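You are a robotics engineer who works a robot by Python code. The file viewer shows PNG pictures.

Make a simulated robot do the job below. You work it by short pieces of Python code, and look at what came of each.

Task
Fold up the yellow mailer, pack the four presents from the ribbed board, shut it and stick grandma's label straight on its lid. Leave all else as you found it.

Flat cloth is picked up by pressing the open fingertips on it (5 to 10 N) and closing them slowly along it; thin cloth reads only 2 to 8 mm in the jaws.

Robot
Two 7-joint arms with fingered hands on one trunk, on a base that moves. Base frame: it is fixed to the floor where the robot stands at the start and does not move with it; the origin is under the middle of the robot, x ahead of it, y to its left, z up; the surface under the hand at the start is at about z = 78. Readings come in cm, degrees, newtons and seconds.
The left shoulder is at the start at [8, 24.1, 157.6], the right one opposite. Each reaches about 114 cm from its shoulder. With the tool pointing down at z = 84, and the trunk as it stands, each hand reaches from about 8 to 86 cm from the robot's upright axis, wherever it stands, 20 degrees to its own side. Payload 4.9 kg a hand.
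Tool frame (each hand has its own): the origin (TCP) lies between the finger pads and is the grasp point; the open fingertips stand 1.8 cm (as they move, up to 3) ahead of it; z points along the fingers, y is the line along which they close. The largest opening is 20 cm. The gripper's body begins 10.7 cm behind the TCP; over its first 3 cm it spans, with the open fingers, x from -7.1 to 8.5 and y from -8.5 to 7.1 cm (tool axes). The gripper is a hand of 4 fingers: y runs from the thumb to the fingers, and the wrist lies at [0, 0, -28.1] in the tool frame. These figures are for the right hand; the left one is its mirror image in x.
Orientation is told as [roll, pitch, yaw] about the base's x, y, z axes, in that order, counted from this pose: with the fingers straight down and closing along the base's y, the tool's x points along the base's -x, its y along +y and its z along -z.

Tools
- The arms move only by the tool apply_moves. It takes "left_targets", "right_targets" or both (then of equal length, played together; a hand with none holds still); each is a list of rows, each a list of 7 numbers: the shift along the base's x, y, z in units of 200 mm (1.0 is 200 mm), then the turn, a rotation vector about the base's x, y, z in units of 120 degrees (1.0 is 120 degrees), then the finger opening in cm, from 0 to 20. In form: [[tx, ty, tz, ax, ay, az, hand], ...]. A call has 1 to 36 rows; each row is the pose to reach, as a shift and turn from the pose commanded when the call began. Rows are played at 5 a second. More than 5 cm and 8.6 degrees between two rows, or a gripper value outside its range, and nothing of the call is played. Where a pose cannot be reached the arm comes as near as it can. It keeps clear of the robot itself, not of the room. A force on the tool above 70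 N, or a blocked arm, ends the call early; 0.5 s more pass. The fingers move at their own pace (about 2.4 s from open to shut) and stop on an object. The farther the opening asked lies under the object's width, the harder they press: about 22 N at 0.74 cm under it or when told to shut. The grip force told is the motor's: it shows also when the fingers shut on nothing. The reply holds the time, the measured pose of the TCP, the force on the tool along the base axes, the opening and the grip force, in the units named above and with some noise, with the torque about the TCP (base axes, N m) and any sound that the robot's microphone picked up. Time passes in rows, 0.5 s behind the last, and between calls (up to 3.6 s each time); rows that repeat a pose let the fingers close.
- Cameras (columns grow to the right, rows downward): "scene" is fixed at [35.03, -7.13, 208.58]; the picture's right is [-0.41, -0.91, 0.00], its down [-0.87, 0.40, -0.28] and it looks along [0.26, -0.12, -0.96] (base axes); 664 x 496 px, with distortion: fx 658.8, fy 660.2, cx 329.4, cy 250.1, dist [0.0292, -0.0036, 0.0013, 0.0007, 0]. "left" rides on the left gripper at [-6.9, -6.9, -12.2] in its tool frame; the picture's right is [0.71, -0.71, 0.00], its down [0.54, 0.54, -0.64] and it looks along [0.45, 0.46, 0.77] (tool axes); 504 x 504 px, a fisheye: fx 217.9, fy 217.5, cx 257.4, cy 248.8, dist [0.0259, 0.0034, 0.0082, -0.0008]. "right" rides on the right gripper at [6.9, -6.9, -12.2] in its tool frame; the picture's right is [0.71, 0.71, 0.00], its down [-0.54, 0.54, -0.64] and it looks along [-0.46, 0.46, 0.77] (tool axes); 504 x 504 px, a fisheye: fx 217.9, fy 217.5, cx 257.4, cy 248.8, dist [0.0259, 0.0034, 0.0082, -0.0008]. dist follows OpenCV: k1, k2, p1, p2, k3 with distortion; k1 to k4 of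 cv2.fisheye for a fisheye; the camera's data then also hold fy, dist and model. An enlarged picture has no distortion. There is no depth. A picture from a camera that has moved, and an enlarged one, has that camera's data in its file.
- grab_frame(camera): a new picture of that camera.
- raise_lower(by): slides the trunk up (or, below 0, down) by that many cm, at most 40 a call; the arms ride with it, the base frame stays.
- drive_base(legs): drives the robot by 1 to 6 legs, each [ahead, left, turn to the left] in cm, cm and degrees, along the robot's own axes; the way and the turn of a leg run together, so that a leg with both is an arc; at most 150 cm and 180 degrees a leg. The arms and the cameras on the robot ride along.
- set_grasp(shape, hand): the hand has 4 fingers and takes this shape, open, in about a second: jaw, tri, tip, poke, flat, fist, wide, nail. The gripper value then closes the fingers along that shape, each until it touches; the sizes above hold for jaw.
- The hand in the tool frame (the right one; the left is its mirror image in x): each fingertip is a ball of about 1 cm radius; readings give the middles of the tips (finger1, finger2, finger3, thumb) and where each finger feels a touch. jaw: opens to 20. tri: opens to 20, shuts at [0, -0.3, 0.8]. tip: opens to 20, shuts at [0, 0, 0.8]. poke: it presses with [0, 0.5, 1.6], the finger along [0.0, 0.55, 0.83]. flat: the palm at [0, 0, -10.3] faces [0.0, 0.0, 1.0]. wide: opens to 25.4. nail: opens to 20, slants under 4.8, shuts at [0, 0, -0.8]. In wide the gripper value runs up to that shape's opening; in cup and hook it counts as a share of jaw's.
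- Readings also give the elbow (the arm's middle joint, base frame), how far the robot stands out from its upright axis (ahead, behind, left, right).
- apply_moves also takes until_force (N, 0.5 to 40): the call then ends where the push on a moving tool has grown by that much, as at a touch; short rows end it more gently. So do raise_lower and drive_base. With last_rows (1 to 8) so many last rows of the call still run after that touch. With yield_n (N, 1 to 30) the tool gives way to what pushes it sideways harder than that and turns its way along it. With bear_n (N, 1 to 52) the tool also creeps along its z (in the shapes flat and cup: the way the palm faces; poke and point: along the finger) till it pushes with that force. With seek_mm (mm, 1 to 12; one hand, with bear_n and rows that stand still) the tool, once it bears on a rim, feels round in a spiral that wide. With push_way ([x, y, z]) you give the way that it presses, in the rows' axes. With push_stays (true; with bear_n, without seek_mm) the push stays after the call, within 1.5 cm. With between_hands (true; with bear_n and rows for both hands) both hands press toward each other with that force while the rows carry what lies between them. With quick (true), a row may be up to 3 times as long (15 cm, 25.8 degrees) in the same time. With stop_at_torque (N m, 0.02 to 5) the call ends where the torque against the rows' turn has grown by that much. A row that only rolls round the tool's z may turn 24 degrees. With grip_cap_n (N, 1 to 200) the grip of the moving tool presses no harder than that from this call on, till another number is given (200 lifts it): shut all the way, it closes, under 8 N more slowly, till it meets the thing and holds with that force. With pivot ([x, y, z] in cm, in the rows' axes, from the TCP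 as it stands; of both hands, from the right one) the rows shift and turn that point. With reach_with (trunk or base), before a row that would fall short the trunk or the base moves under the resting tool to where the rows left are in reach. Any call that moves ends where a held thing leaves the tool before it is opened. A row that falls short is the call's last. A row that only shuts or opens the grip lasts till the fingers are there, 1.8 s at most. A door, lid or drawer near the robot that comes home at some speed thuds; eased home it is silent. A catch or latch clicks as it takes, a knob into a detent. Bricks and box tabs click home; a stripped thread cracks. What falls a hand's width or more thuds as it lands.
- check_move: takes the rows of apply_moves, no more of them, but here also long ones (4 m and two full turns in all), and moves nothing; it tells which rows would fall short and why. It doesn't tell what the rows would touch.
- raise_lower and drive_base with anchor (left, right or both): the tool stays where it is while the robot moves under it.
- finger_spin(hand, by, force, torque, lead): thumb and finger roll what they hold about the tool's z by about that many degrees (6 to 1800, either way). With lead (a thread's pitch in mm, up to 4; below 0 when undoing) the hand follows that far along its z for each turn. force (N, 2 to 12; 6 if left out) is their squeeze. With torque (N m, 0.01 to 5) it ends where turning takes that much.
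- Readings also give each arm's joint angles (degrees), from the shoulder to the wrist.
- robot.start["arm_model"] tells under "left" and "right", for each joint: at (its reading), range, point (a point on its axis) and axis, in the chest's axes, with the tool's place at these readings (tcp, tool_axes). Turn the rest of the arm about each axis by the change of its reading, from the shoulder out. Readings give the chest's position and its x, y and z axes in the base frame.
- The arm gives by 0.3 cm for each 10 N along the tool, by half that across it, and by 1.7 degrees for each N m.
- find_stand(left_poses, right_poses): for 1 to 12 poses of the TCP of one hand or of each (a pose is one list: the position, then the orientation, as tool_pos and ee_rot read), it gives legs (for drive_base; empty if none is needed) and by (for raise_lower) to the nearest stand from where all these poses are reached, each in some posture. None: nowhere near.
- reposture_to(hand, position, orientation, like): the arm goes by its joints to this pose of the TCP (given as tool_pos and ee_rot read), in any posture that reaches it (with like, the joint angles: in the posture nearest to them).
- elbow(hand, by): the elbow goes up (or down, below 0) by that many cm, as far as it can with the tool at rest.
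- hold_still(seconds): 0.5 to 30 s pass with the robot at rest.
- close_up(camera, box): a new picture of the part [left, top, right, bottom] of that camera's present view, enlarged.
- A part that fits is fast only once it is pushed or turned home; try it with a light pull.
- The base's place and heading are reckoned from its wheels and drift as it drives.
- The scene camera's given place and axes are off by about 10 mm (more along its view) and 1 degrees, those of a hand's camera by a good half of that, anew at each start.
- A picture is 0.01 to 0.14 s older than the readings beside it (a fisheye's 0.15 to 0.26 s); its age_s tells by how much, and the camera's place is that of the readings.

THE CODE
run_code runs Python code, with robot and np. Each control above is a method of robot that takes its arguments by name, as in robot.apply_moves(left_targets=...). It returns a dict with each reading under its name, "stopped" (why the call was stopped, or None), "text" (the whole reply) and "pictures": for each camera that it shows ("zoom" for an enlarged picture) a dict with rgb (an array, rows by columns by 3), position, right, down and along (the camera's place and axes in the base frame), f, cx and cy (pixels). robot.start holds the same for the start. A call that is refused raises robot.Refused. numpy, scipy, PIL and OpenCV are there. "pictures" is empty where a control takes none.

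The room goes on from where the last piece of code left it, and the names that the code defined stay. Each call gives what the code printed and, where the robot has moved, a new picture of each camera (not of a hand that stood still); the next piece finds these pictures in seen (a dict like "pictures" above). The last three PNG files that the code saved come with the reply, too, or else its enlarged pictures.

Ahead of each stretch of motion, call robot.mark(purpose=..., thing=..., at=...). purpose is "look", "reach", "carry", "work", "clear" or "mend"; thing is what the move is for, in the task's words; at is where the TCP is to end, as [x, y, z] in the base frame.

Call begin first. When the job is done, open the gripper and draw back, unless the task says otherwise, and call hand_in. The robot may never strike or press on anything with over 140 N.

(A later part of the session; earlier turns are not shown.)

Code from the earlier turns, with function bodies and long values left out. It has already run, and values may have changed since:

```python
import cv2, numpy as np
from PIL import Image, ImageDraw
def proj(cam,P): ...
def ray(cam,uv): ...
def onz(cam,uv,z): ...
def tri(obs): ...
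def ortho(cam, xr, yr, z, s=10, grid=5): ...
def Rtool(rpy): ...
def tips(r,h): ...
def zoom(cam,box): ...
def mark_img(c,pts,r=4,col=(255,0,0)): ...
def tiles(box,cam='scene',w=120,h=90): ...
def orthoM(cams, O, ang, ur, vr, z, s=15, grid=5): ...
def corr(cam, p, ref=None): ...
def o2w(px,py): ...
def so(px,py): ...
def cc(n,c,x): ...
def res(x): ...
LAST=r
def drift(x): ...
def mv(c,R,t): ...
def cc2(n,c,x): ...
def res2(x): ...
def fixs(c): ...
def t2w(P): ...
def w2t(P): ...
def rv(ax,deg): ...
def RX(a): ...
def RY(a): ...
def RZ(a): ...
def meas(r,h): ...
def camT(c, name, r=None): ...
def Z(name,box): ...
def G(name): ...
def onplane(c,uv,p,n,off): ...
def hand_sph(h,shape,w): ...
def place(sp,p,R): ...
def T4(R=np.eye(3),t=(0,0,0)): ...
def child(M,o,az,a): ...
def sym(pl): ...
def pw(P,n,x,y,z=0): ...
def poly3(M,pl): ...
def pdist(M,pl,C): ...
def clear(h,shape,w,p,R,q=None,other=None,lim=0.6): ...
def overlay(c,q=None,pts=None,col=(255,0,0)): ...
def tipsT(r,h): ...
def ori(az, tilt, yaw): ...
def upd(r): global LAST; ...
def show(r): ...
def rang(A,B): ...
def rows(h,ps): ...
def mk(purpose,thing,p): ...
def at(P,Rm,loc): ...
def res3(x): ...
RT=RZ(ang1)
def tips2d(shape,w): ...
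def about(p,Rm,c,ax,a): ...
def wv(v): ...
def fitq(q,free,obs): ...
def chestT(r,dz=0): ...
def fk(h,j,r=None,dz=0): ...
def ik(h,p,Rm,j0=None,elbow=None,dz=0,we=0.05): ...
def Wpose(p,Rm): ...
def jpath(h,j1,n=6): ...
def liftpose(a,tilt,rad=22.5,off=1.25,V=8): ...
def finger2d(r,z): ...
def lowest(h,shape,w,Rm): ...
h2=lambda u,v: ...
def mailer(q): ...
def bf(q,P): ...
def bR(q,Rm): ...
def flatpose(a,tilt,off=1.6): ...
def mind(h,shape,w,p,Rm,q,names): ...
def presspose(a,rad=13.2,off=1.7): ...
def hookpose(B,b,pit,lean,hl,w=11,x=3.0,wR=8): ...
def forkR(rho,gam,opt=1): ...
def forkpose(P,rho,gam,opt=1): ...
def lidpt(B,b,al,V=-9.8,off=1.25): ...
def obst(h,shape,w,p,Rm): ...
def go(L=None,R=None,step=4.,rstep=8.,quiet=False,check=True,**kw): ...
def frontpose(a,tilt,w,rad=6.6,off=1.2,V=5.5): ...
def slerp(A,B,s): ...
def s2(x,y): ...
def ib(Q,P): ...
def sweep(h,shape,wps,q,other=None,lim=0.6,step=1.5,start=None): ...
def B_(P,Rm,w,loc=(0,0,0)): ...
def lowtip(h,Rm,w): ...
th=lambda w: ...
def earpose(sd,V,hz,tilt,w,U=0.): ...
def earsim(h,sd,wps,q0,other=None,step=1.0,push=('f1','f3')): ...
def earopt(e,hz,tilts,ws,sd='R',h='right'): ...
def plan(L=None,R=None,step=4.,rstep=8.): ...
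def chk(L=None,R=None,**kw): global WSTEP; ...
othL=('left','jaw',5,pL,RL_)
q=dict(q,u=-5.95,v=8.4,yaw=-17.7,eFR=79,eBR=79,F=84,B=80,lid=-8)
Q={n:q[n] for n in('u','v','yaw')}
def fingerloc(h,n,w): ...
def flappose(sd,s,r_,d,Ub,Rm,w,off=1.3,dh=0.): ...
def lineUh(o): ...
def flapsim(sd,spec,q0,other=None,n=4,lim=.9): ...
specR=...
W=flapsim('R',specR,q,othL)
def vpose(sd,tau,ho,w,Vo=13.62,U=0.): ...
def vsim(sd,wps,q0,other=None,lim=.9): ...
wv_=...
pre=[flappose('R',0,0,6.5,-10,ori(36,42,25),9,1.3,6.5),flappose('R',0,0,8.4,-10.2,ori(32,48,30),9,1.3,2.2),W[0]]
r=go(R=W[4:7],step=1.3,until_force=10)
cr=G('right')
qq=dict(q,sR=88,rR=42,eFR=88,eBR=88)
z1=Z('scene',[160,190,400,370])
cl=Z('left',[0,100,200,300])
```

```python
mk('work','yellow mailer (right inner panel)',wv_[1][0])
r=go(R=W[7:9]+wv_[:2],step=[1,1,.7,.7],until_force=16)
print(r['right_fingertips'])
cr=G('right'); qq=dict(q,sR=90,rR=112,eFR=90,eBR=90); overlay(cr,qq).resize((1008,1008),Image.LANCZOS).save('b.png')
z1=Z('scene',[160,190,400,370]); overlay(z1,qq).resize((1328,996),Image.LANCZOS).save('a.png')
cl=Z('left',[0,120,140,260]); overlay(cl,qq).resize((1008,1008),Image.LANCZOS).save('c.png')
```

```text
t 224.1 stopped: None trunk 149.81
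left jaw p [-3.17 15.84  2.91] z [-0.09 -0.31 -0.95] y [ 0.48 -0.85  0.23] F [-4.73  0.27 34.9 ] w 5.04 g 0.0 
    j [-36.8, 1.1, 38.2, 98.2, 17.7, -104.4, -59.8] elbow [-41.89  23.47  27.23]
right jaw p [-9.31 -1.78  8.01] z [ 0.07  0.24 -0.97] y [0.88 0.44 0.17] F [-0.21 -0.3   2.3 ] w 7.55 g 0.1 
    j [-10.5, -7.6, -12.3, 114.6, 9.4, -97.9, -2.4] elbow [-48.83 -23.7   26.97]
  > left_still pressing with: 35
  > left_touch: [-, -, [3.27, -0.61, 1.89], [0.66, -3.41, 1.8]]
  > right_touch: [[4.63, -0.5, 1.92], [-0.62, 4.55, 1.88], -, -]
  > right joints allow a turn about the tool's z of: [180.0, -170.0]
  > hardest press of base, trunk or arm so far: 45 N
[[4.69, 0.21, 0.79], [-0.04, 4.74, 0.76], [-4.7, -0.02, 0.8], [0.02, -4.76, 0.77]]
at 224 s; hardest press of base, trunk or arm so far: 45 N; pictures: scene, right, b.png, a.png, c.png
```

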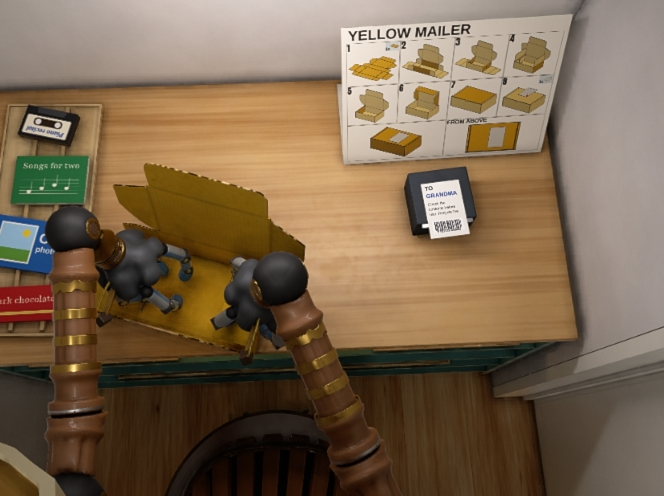

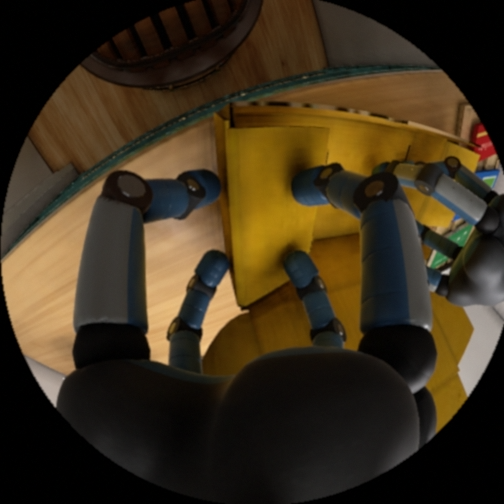

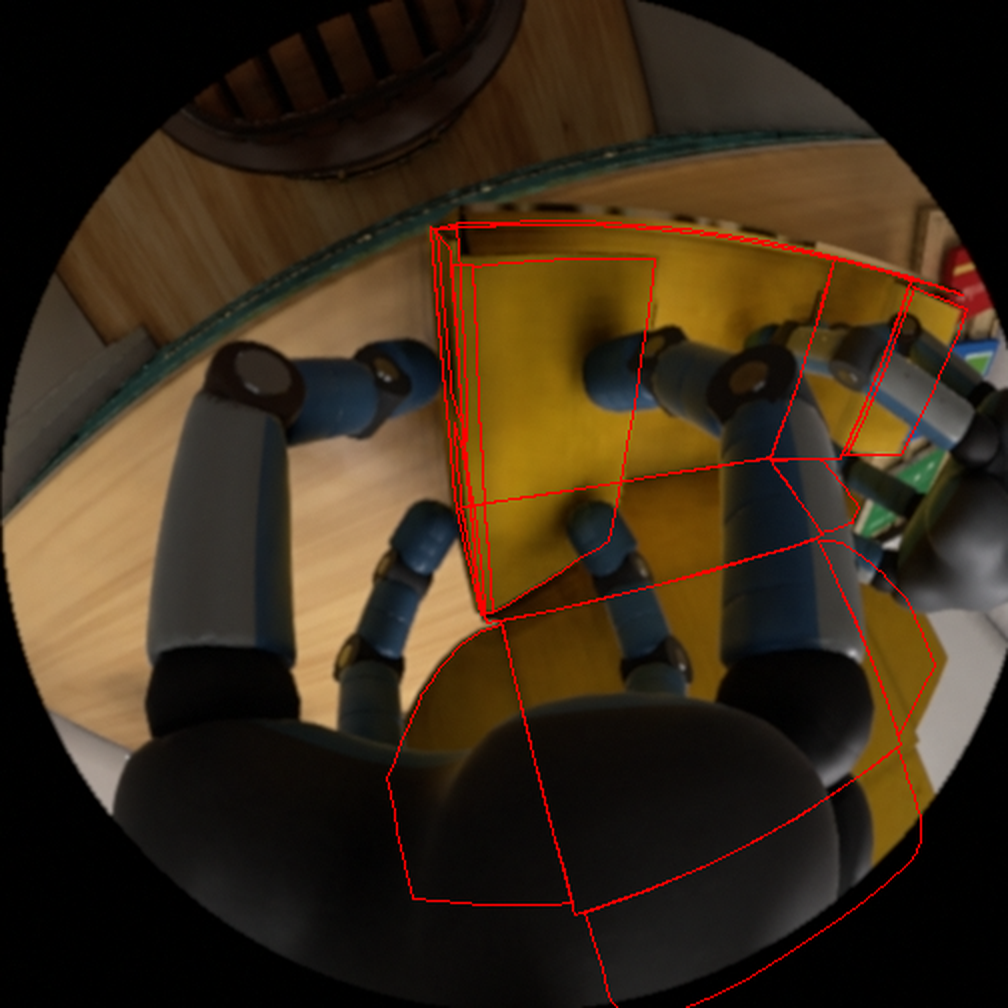

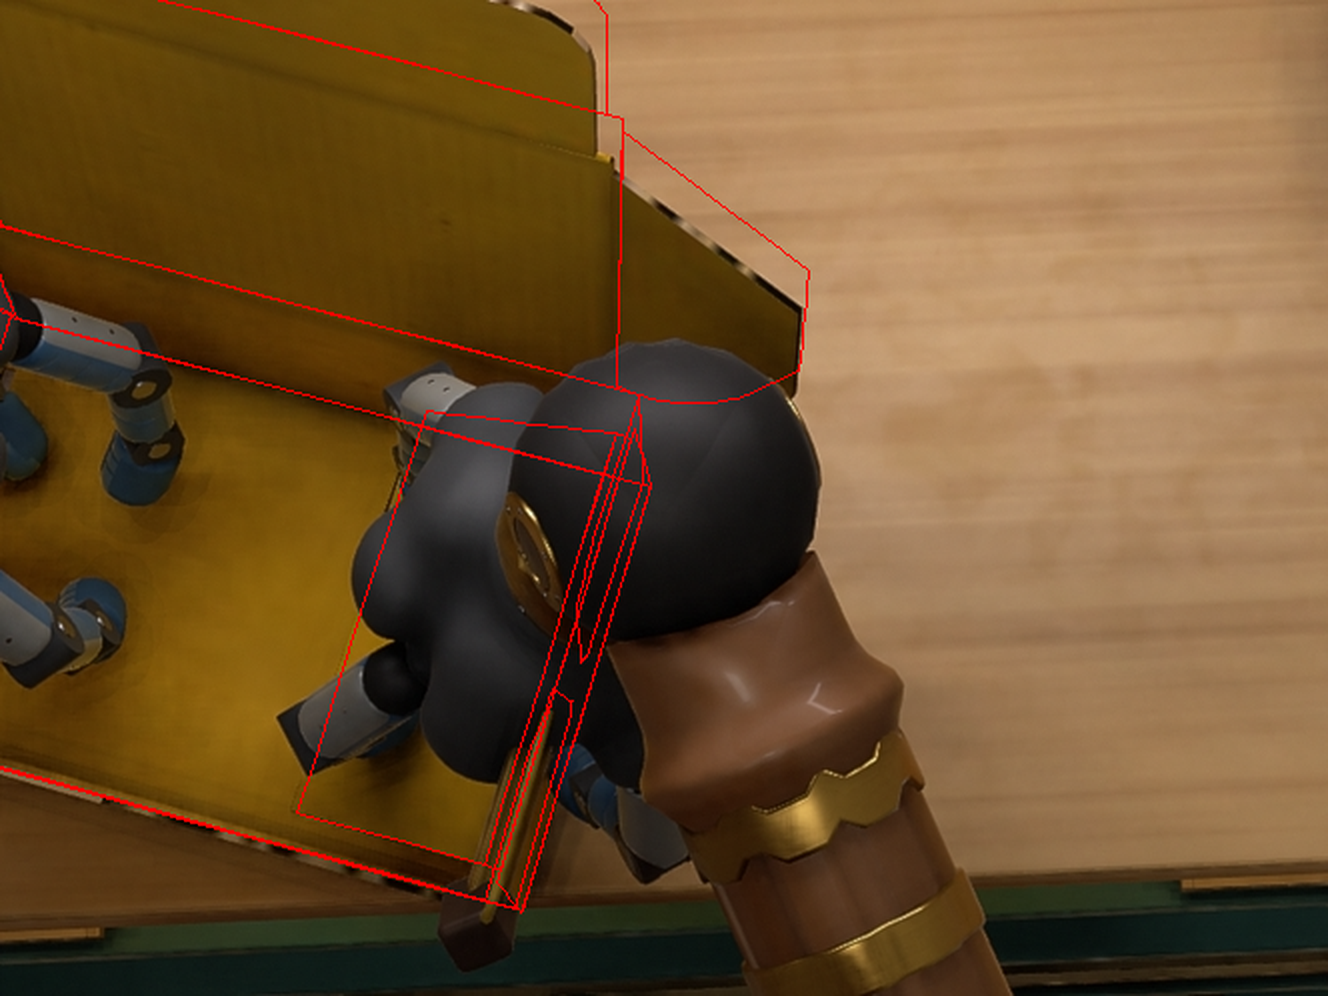

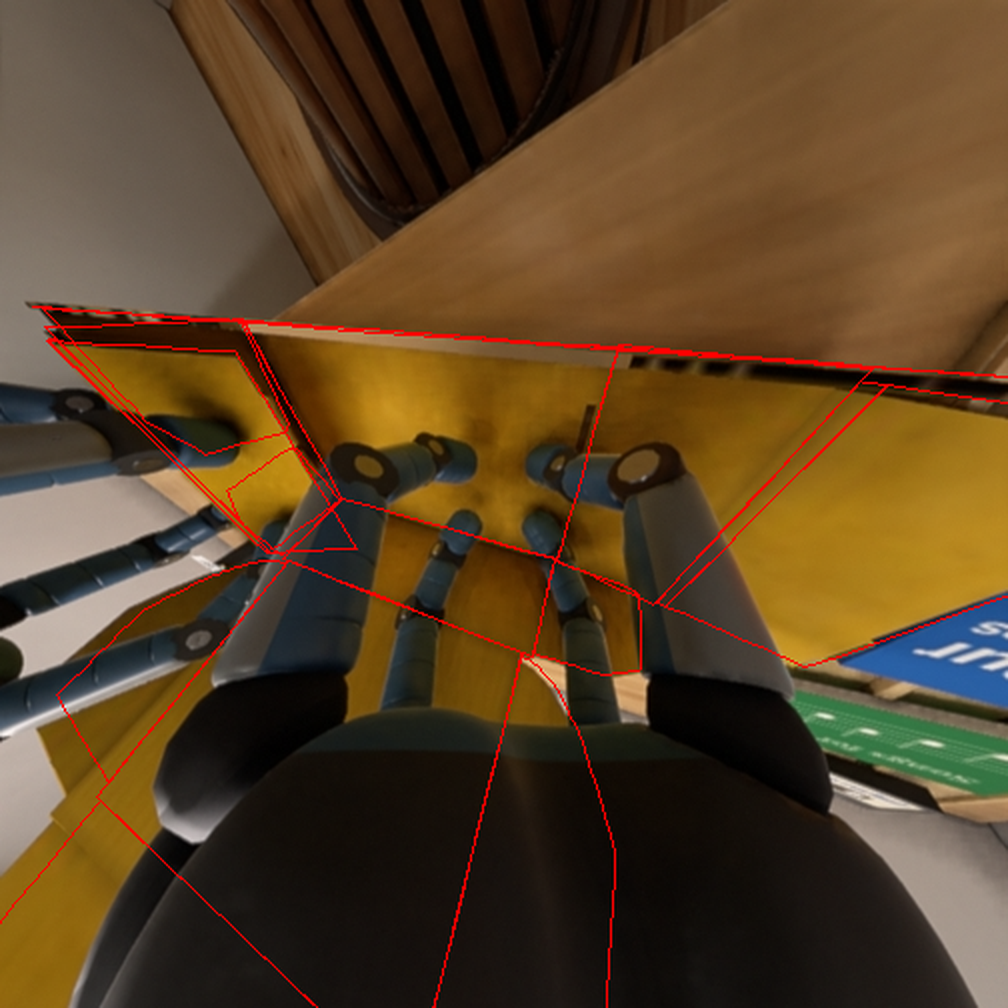

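```python
mk('work','yellow mailer (right inner panel)',wv_[5][0])
r=go(R=wv_[2:4],step=.9,until_force=16,quiet=True); print(RT.T@np.array(r['right_ft_force']),r.get('right_touch'),r['stopped'])
WSTEP=.7
pz=wv_[5]; r=go(R=[wv_[4],pz,(pz[0],pz[1],1.0),(pz[0],pz[1],1.0),(pz[0],pz[1],1.0)],step=.5,grip_cap_n=25)
WSTEP=1.0
print(r['right_fingertips'])
cr=G('right'); qq=dict(q,sR=90,rR=180,eFR=90,eBR=90,B=84,F=85); Image.fromarray(cr['rgb']).resize((1008,1008),Image.LANCZOS).save('b.png')
cl=Z('left',[20,130,140,250]); Image.fromarray(cl['rgb']).resize((1008,1008),Image.LANCZOS).save('c.png')
```

```text
[0.4  1.99 3.2 ] [[4.7, -0.63, 1.91], [-0.59, 4.59, 1.87], [-4.14, 0.62, 0.8], None] None
t 238.8 stopped: None trunk 149.65
left jaw p [-3.   15.72  2.94] z [-0.09 -0.31 -0.95] y [ 0.48 -0.85  0.23] F [-5.34 -2.55 33.7 ] w 5.23 g 0.0 
    j [-36.8, 1.2, 38.2, 98.1, 17.9, -104.4, -59.8] elbow [-42.05  23.72  27.09]
right jaw p [-9.65 -2.71  4.06] z [ 0.    0.01 -1.  ] y [0.89 0.47 0.  ] F [2.52 9.93 1.7 ] w 7.15 g 5.1 
    j [-13.6, -3.4, -15.5, 106.2, -0.6, -102.6, 1.2] elbow [-45.49 -23.03  27.03]
  > left_mean force: [-5.87, 0.45, 34.95]
  > left_still pressing with: 35
  > left_touch: [-, -, [3.16, -0.53, 1.94], [0.59, -3.57, 1.75]]
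  > right_mean force: [6.28, 7.81, 0.94]
  > right_touch: [[4.54, 0.01, 1.99], [-0.09, 4.45, 1.98], -, -]
  > right joints allow a turn about the tool's z of: [170.0, -170.0]
  > hardest press of base, trunk or arm so far: 45 N
[[4.6, 0.46, 0.65], [0.28, 4.46, 0.72], [-3.87, 0.02, 0.61], [0.07, -4.28, 0.7]]
at 239 s; hardest press of base, trunk or arm so far: 45 N; pictures: scene, right, b.png, c.png
```

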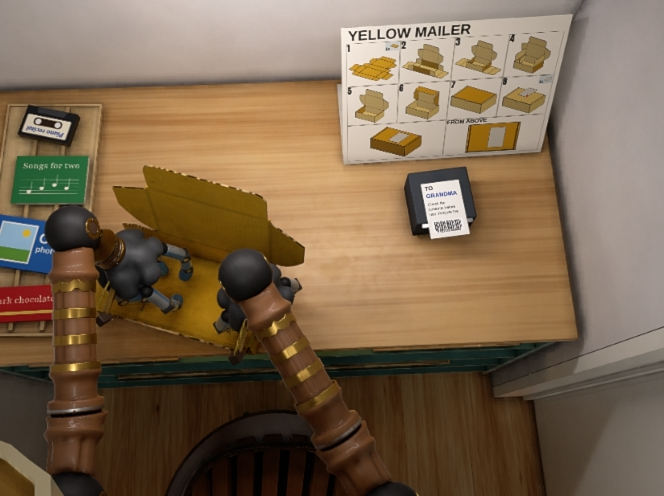

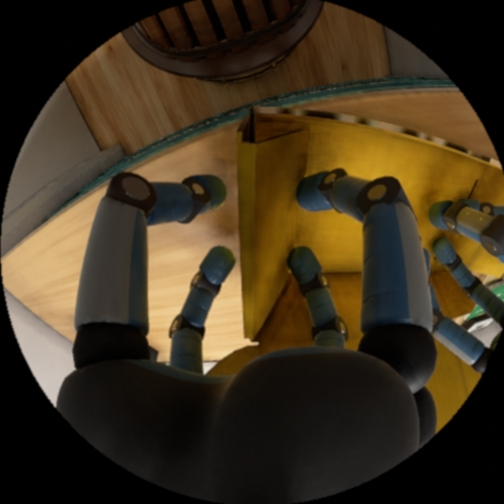

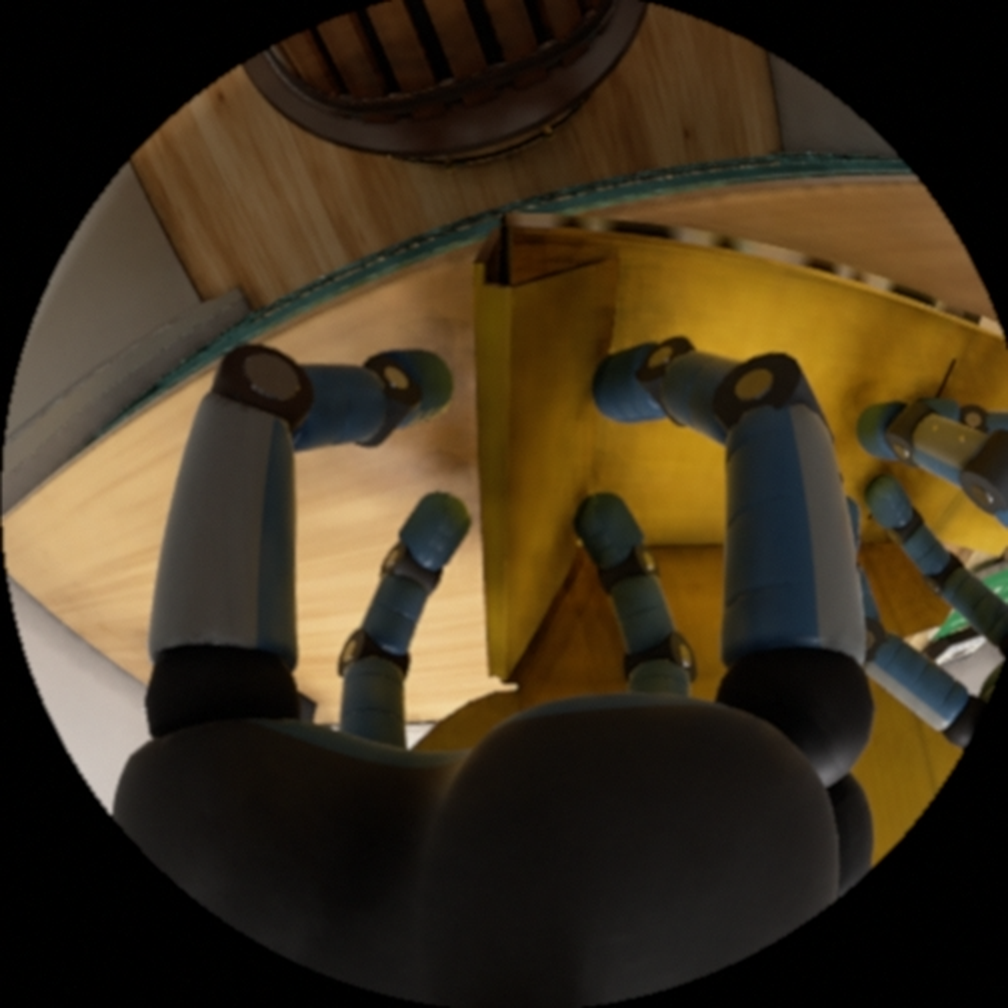

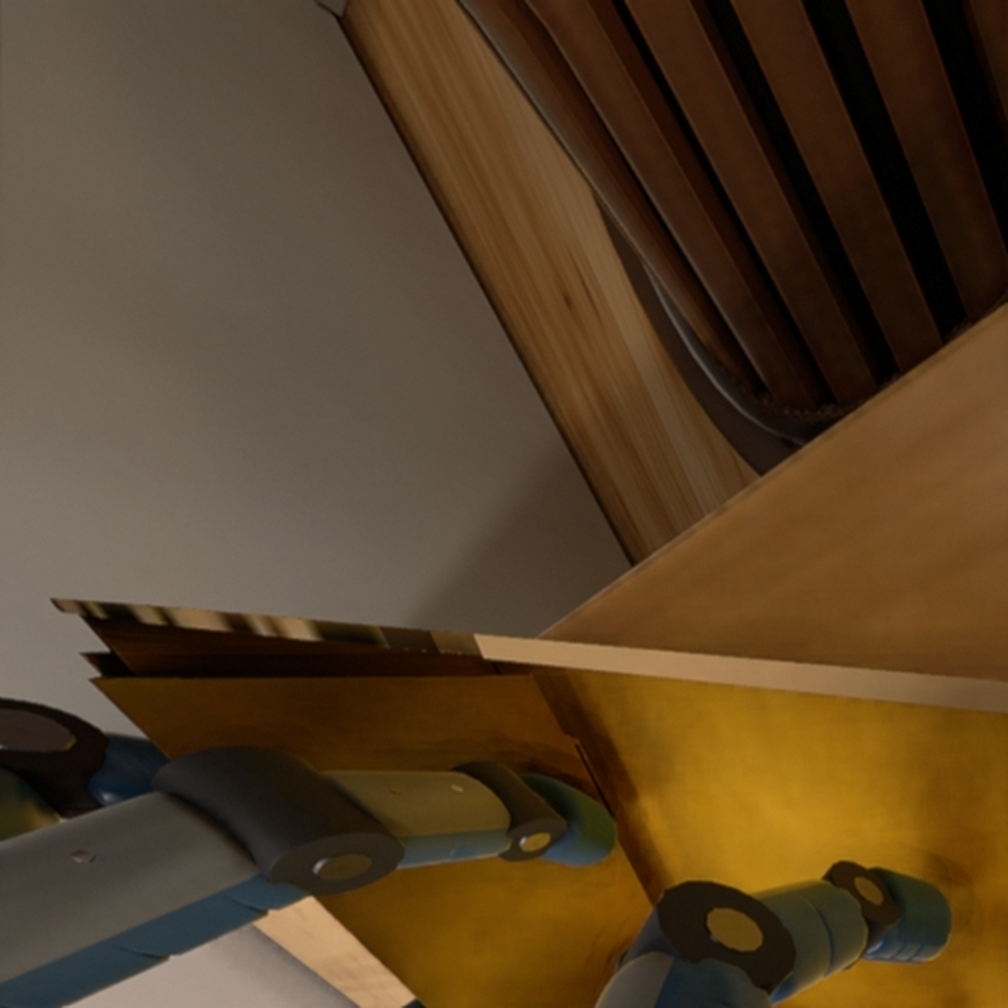

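```python
r=robot.hold_still(seconds=0.5); upd(r); show(r); print(r['right_fingertips']); print(ib(Q,tipsT(r,'right')))
cr=G('right'); qq=dict(q,sR=90,rR=160,eFR=90,eBR=90,B=84,F=85); overlay(cr,qq).resize((1008,1008),Image.LANCZOS).save('b.png')
zr=Z('right',[200,90,360,250]); Image.fromarray(zr['rgb']).resize((1008,1008),Image.LANCZOS).save('a.png')
cl=Z('left',[60,130,200,270]); overlay(cl,qq).resize((1008,1008),Image.LANCZOS).save('c.png')
```

```text
t 241.9 stopped: None trunk 149.65
left jaw p [-3.02 15.75  2.97] z [-0.1  -0.31 -0.95] y [ 0.47 -0.85  0.23] F [-4.24 -1.79 34.8 ] w 5.01 g 0.1 
    j [-36.8, 1.4, 38.2, 98.0, 17.6, -104.8, -60.1] elbow [-41.99  23.35  27.28]
right jaw p [-9.65 -2.72  4.06] z [ 0.    0.01 -1.  ] y [0.89 0.47 0.  ] F [2.95 9.67 1.1 ] w 7.15 g 5.2 
    j [-13.6, -3.4, -15.5, 106.2, -0.6, -102.6, 1.2] elbow [-45.49 -23.03  27.03]
  > left_mean force: [-4.21, 1.16, 34.93]
  > left_still pressing with: 35
  > left_touch: [-, -, [3.37, -0.64, 1.86], [0.5, -3.49, 1.86]]
  > right_mean force: [5.39, 7.39, 0.92]
  > right_touch: [[4.5, 0.04, 1.85], [-0.06, 4.31, 1.89], -, -]
  > hardest press of base, trunk or arm so far: 45 N
[[4.6, 0.46, 0.65], [0.28, 4.46, 0.72], [-3.87, 0.02, 0.61], [0.07, -4.28, 0.7]]
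[[ -3.1   -8.16   3.44]
 [  2.78  -8.35   3.36]
 [  2.62 -14.42   3.43]
 [ -3.2  -14.72   3.35]]
at 243 s; hardest press of base, trunk or arm so far: 45 N; pictures: scene, b.png, a.png, c.png
```

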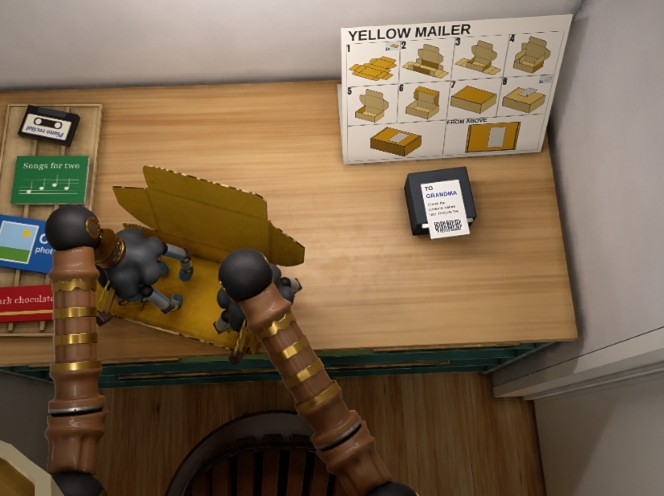

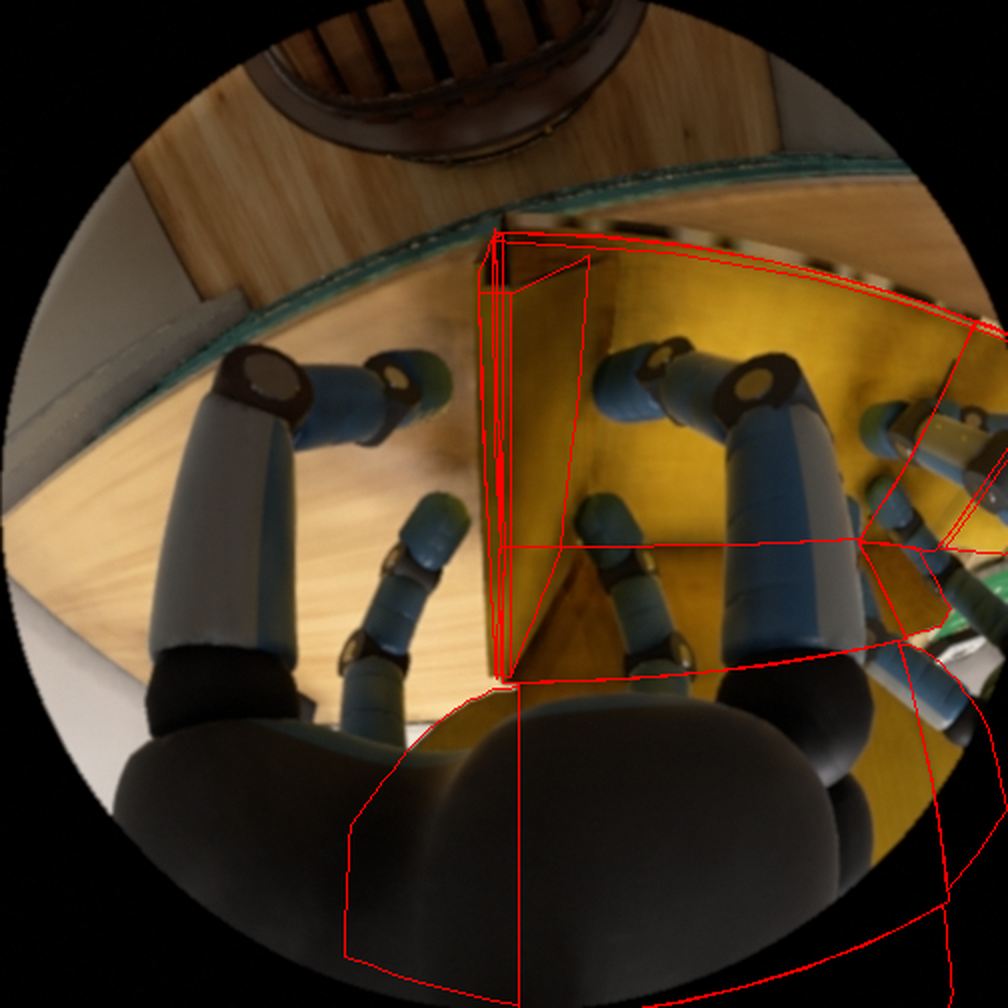

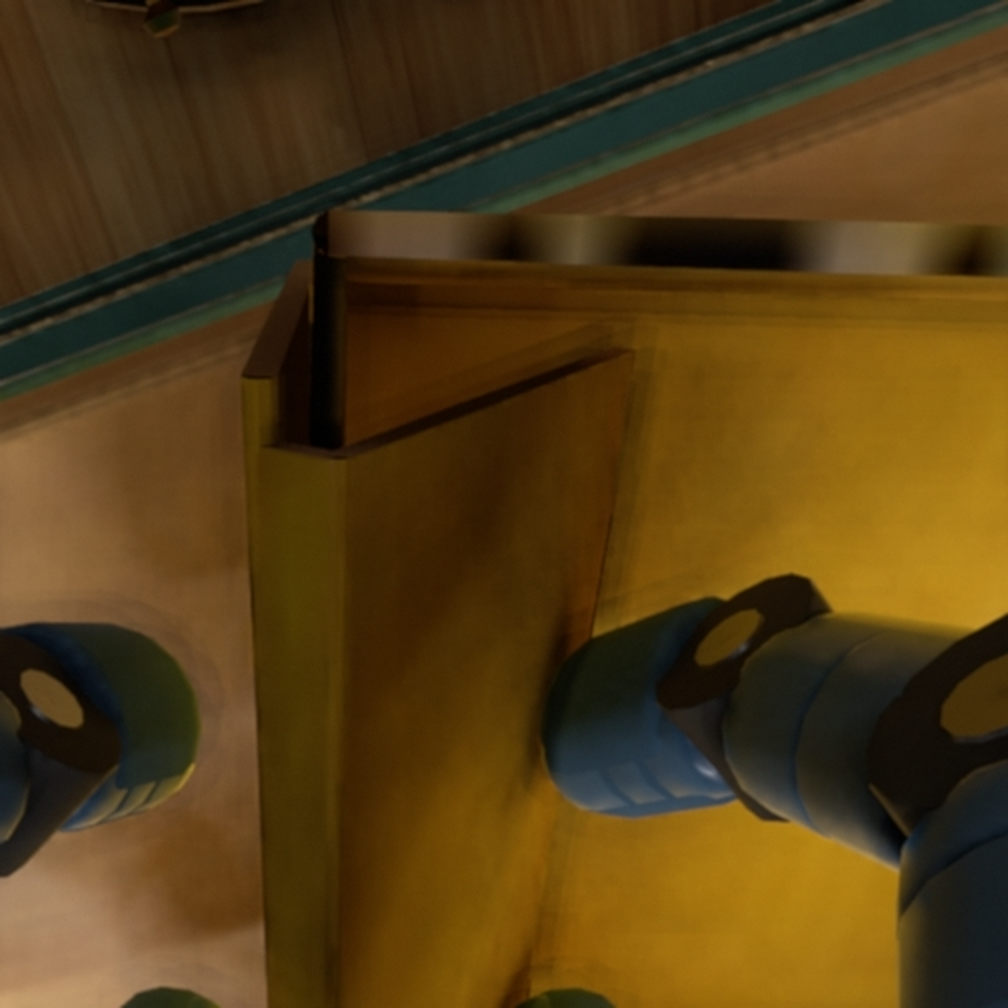

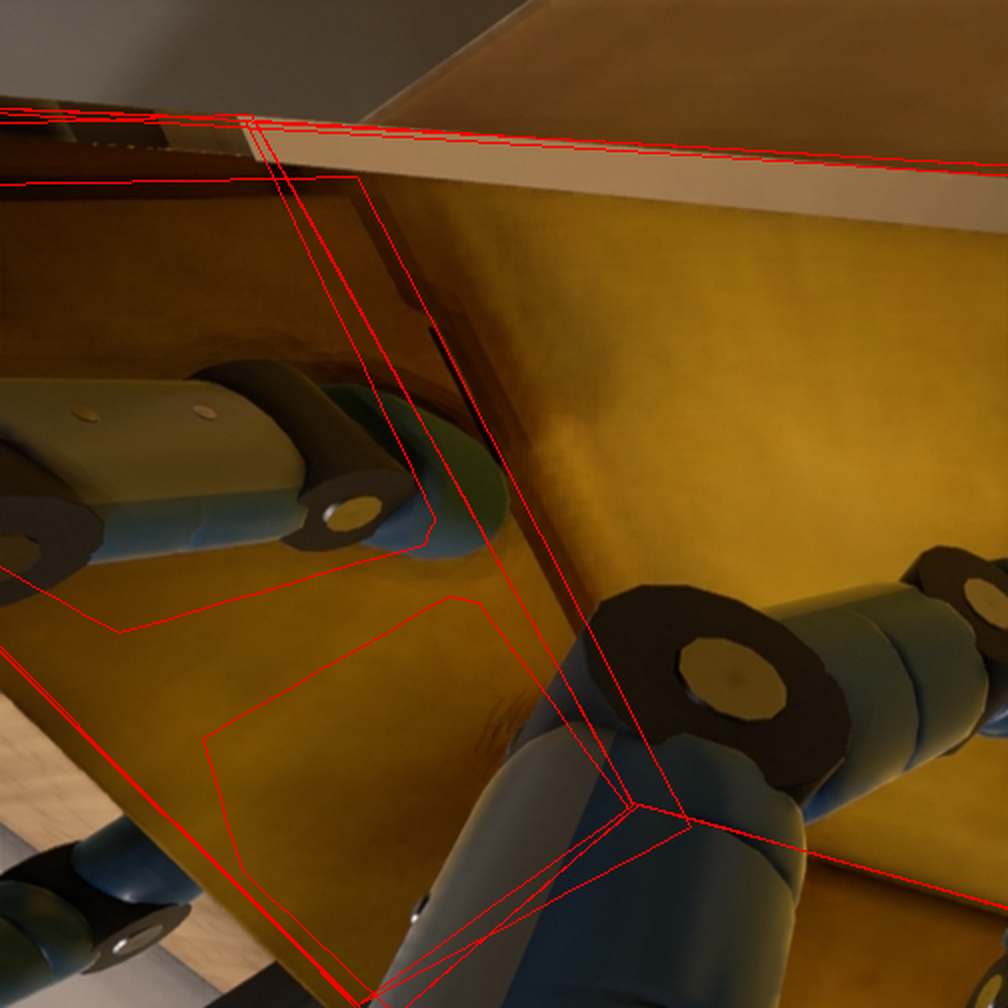

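```python
WSTEP=100
pz=B_([0,-11.9,3.1],ori(90,3,-45),0,(0,0,.8))
mk('work','yellow mailer (right inner panel)',pz[0])
r=go(R=[pz]*4,grip_cap_n=200)
WSTEP=1.0
print(r['right_fingertips']); print(ib(Q,tipsT(r,'right')))
cr=G('right'); qq=dict(q,sR=90,rR=180,eFR=90,eBR=90,B=84,F=85); overlay(cr,qq).resize((1008,1008),Image.LANCZOS).save('b.png')
cl=Z('left',[60,130,200,270]); Image.fromarray(cl['rgb']).resize((1008,1008),Image.LANCZOS).save('c.png')
```

```text
t 243.8 stopped: None trunk 149.65
left jaw p [-3.11 15.72  3.01] z [-0.1  -0.31 -0.95] y [ 0.47 -0.85  0.23] F [-3.88 -0.79 34.5 ] w 4.91 g 0.1 
    j [-36.8, 1.4, 38.2, 98.0, 17.6, -104.8, -60.2] elbow [-41.99  23.35  27.28]
right jaw p [-9.53 -2.9   4.04] z [ 0.02  0.05 -1.  ] y [0.89 0.46 0.04] F [0.81 8.82 1.1 ] w 7.14 g 5.3 
    j [-12.9, -4.8, -14.7, 107.5, 0.8, -100.4, 0.4] elbow [-46.65 -23.01  27.09]
  > left_mean force: [-3.71, 0.16, 33.96]
  > left_still pressing with: 35
  > left_touch: [-, -, [3.31, -0.59, 1.95], [0.66, -3.5, 1.96]]
  > right_mean force: [4.64, 7.9, 0.85]
  > right_touch: [[4.4, -0.1, 1.88], [-0.16, 4.23, 1.7], -, -]
  > right joints allow a turn about the tool's z of: [170.0, -170.0]
  > hardest press of base, trunk or arm so far: 45 N
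[[4.58, 0.38, 0.79], [0.5, 4.5, 0.79], [-3.87, 0.02, 0.61], [0.07, -4.28, 0.7]]
[[ -2.94  -8.31   3.43]
 [  2.86  -8.28   3.46]
 [  2.78 -14.54   3.3 ]
 [ -3.05 -14.79   3.17]]
at 244 s; hardest press of base, trunk or arm so far: 45 N; pictures: scene, b.png, c.png
```

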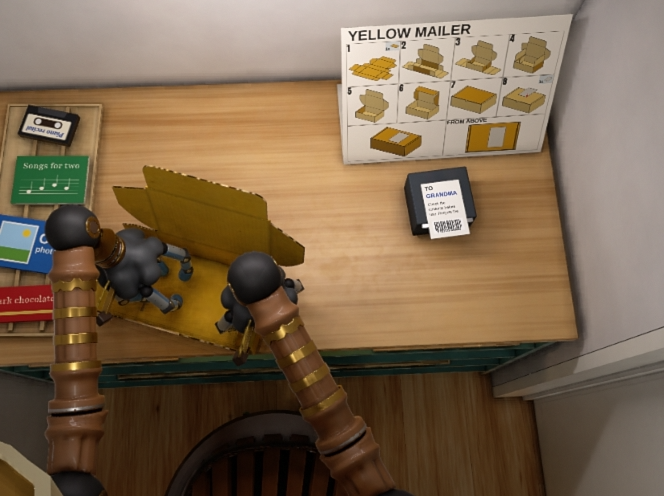

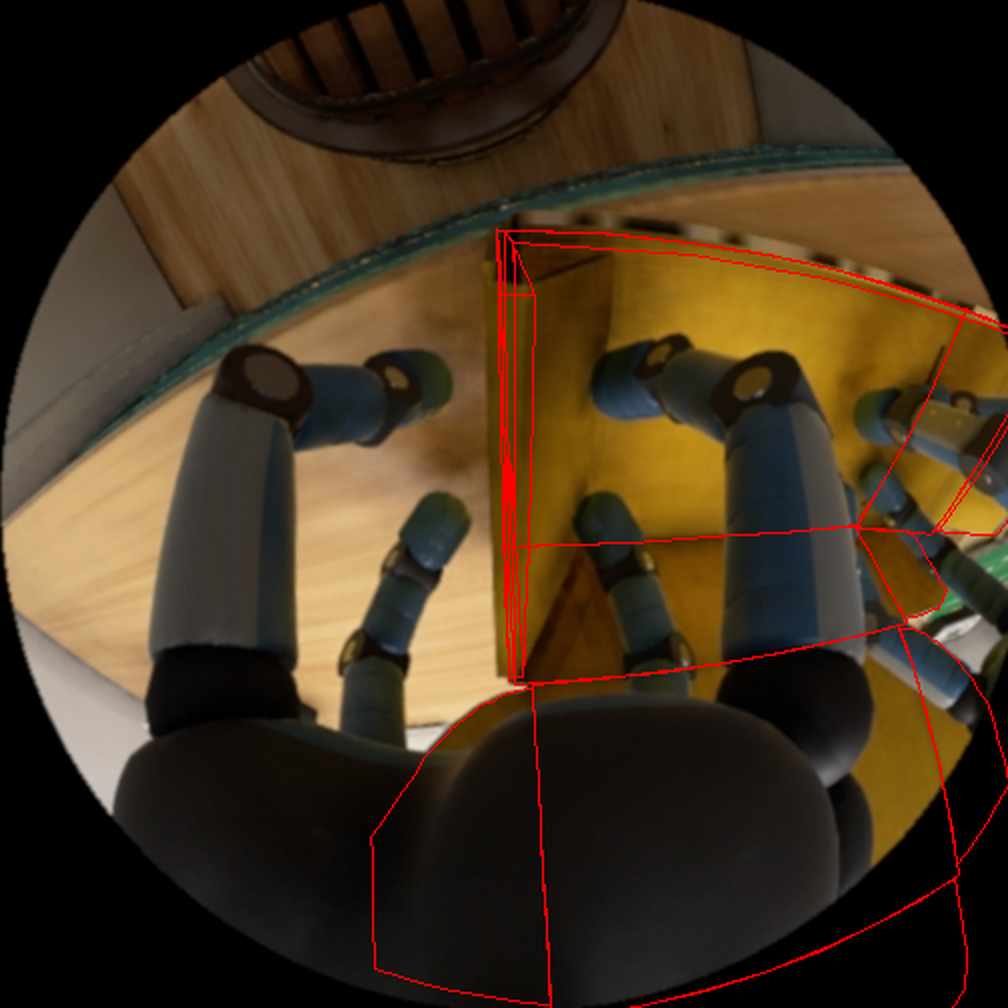

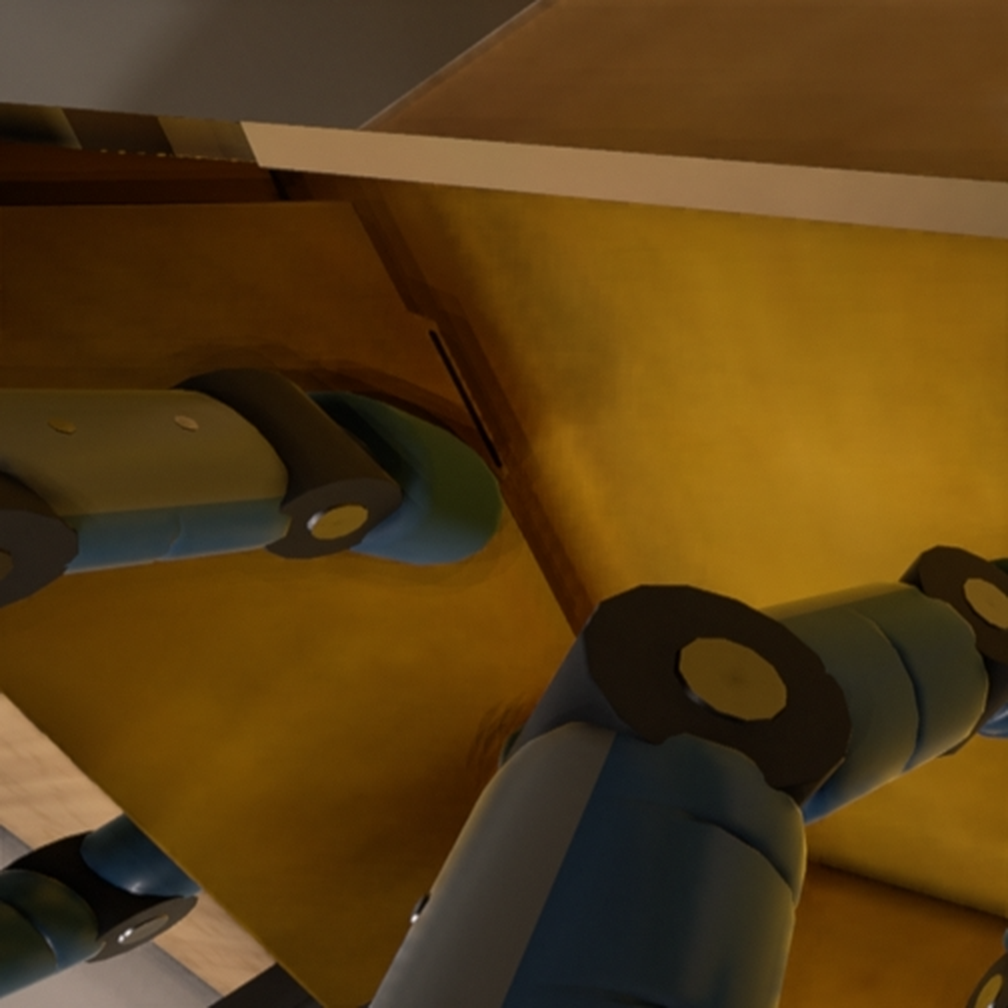

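```python
WSTEP=100
pz=B_([0,-11.95,2.8],ori(90,11,-45),7.7,(0,0,.8))
mk('work','yellow mailer (right inner panel)',pz[0])
r=go(R=[pz,pz]+[(pz[0],pz[1],0)]*5,rstep=5)
WSTEP=1.0
print(r['right_fingertips']); print(ib(Q,tipsT(r,'right')))
cr=G('right'); overlay(cr,qq).resize((1008,1008),Image.LANCZOS).save('b.png')
cl=Z('left',[60,130,200,270]); Image.fromarray(cl['rgb']).resize((1008,1008),Image.LANCZOS).save('c.png')
```

```text
t 249.8 stopped: None trunk 149.87
left jaw p [-3.09 15.69  3.  ] z [-0.09 -0.31 -0.95] y [ 0.48 -0.85  0.23] F [-4.2  -1.34 34.2 ] w 5.01 g 0.0 
    j [-36.8, 1.2, 38.2, 98.2, 17.7, -104.5, -60.0] elbow [-41.79  23.53  27.  ]
right jaw p [-9.74 -3.29  3.31] z [ 0.06  0.17 -0.98] y [0.89 0.44 0.13] F [ 0.97  0.81 -0.9 ] w 3.65 g 21.9 
    j [-10.7, -8.4, -12.2, 109.6, 6.0, -94.5, -3.5] elbow [-49.33 -24.33  26.94]
  > left_mean force: [-3.22, 0.88, 33.91]
  > left_still pressing with: 35
  > left_touch: [-, -, [3.29, -0.56, 1.95], [0.54, -3.5, 1.95]]
  > right_mean force: [1.38, 1.81, 1.69]
  > right_touch: [[3.25, -0.09, 1.06], [-0.1, 3.27, 1.04], [-0.93, 0.11, 1.15], [0.27, -0.91, 0.56]]
  > right joints allow a turn about the tool's z of: [180.0, -170.0]
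  > hardest press of base, trunk or arm so far: 45 N
[[3.63, 0.39, 0.53], [0.39, 3.66, 0.55], [-1.2, -0.3, 0.35], [0.04, -1.37, 0.51]]
[[ -2.33  -9.38   3.31]
 [  2.27  -9.38   3.29]
 [  0.57 -13.27   2.78]
 [ -1.06 -13.11   2.64]]
at 250 s; hardest press of base, trunk or arm so far: 45 N; pictures: scene, right, b.png, c.png
```

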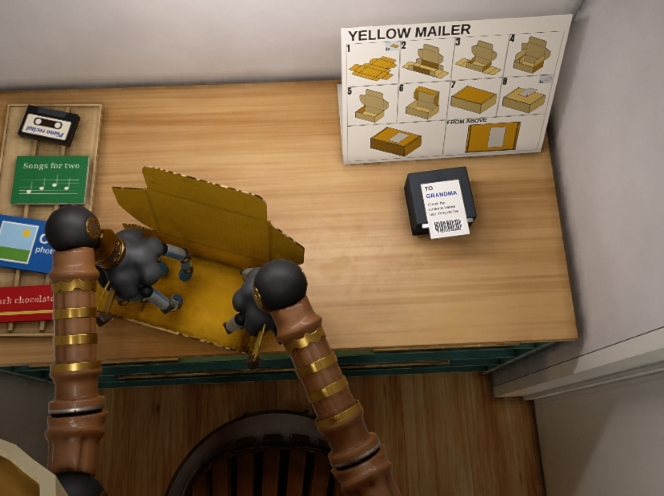

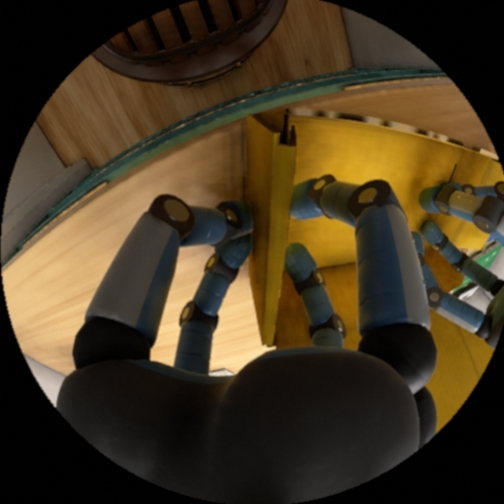

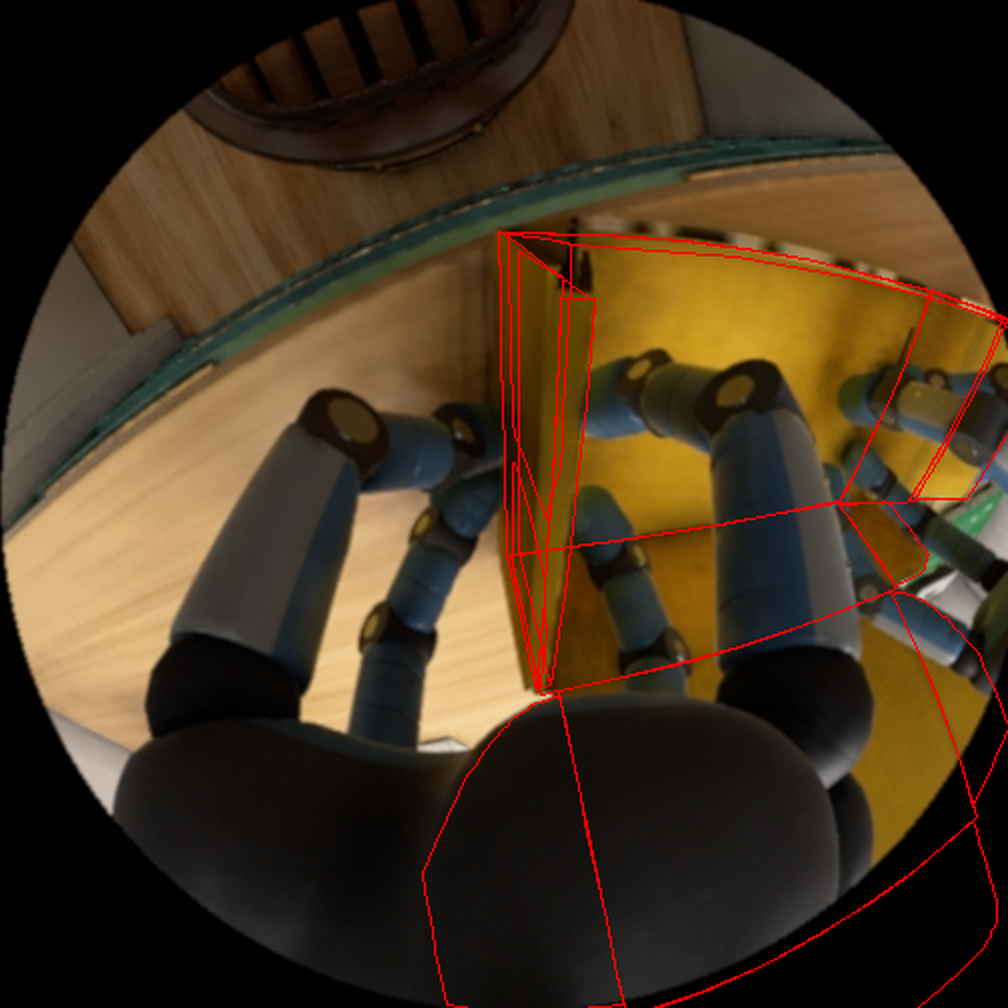

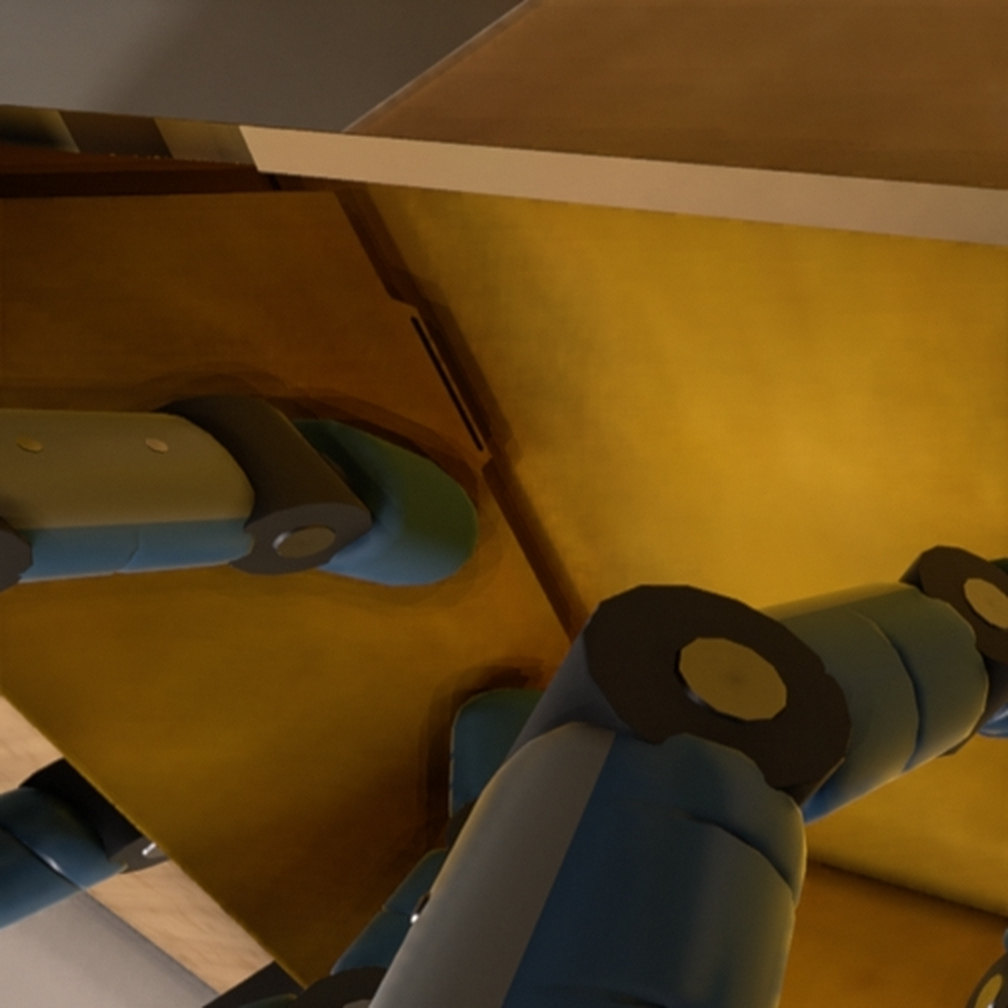

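```python
cl=Z('left',[112,168,152,208]); Image.fromarray(cl['rgb']).resize((1008,1008),Image.LANCZOS).save('c.png')
zr=Z('right',[230,95,330,195]); Image.fromarray(zr['rgb']).resize((1008,1008),Image.LANCZOS).save('a.png')
zs=Z('scene',[205,285,305,360]); Image.fromarray(zs['rgb']).resize((1328,996),Image.LANCZOS).save('b.png')
print(LAST['text'])
```

```text
clock: 249.8
left_tool_pos: [74.85, 9.0, 80.96]
left_ee_rot: [13.7, -13.1, -175.5]
left_ft_force: [-4.4, 0.3, 34.2]
left_mean force: [-3.22, 0.88, 33.91]
left_still pressing with: 35
left_moment: [0.62, -0.23, 0.08]
left_opening: 5.01
left_grasp_force: 0.0
left_shape: jaw
left_fingertips: [[-3.57, 0.04, 0.76], [0.03, 3.35, 0.82], [3.49, 0.01, 0.89], [-0.04, -3.37, 0.75]]
left_touch: [-, -, [3.29, -0.56, 1.95], [0.54, -3.5, 1.95]]
left_joint angles: [-36.8, 1.2, 38.2, 98.2, 17.7, -104.5, -60.0]
left_elbow: [41.76, 30.55, 104.96]
right_tool_pos: [61.67, -6.19, 81.27]
right_ee_rot: [7.4, 7.4, -84.2]
right_ft_force: [1.2, 0.4, -0.9]
right_mean force: [1.38, 1.81, 1.69]
right_moment: [-0.06, 0.05, -0.14]
right_opening: 3.65
right_grasp_force: 21.9
right_shape: jaw
right_fingertips: [[3.63, 0.39, 0.53], [0.39, 3.66, 0.55], [-1.2, -0.3, 0.35], [0.04, -1.37, 0.51]]
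right_touch: [[3.25, -0.09, 1.06], [-0.1, 3.27, 1.04], [-0.93, 0.11, 1.15], [0.27, -0.91, 0.56]]
right_joint angles: [-10.7, -8.4, -12.2, 109.6, 6.0, -94.5, -3.5]
right_elbow: [17.11, -11.16, 104.9]
right joints allow a turn about the tool's z of: [180.0, -170.0]
trunk travel left (down, up): [-51.5, 32.5]
robot x, y, heading: [21.14, 13.27, -21.5]
stands out: [60.2, 30.0, 35.0, 33.3]
chest position: [21.09, 13.21, 149.87]
chest axes: [[0.9298, -0.3682, -0.0003], [0.3682, 0.9298, 0.0003], [0.0002, -0.0004, 1.0]]
hardest press of base, trunk or arm so far: 45 N
at 250 s; hardest press of base, trunk or arm so far: 45 N; pictures: c.png, a.png, b.png
```

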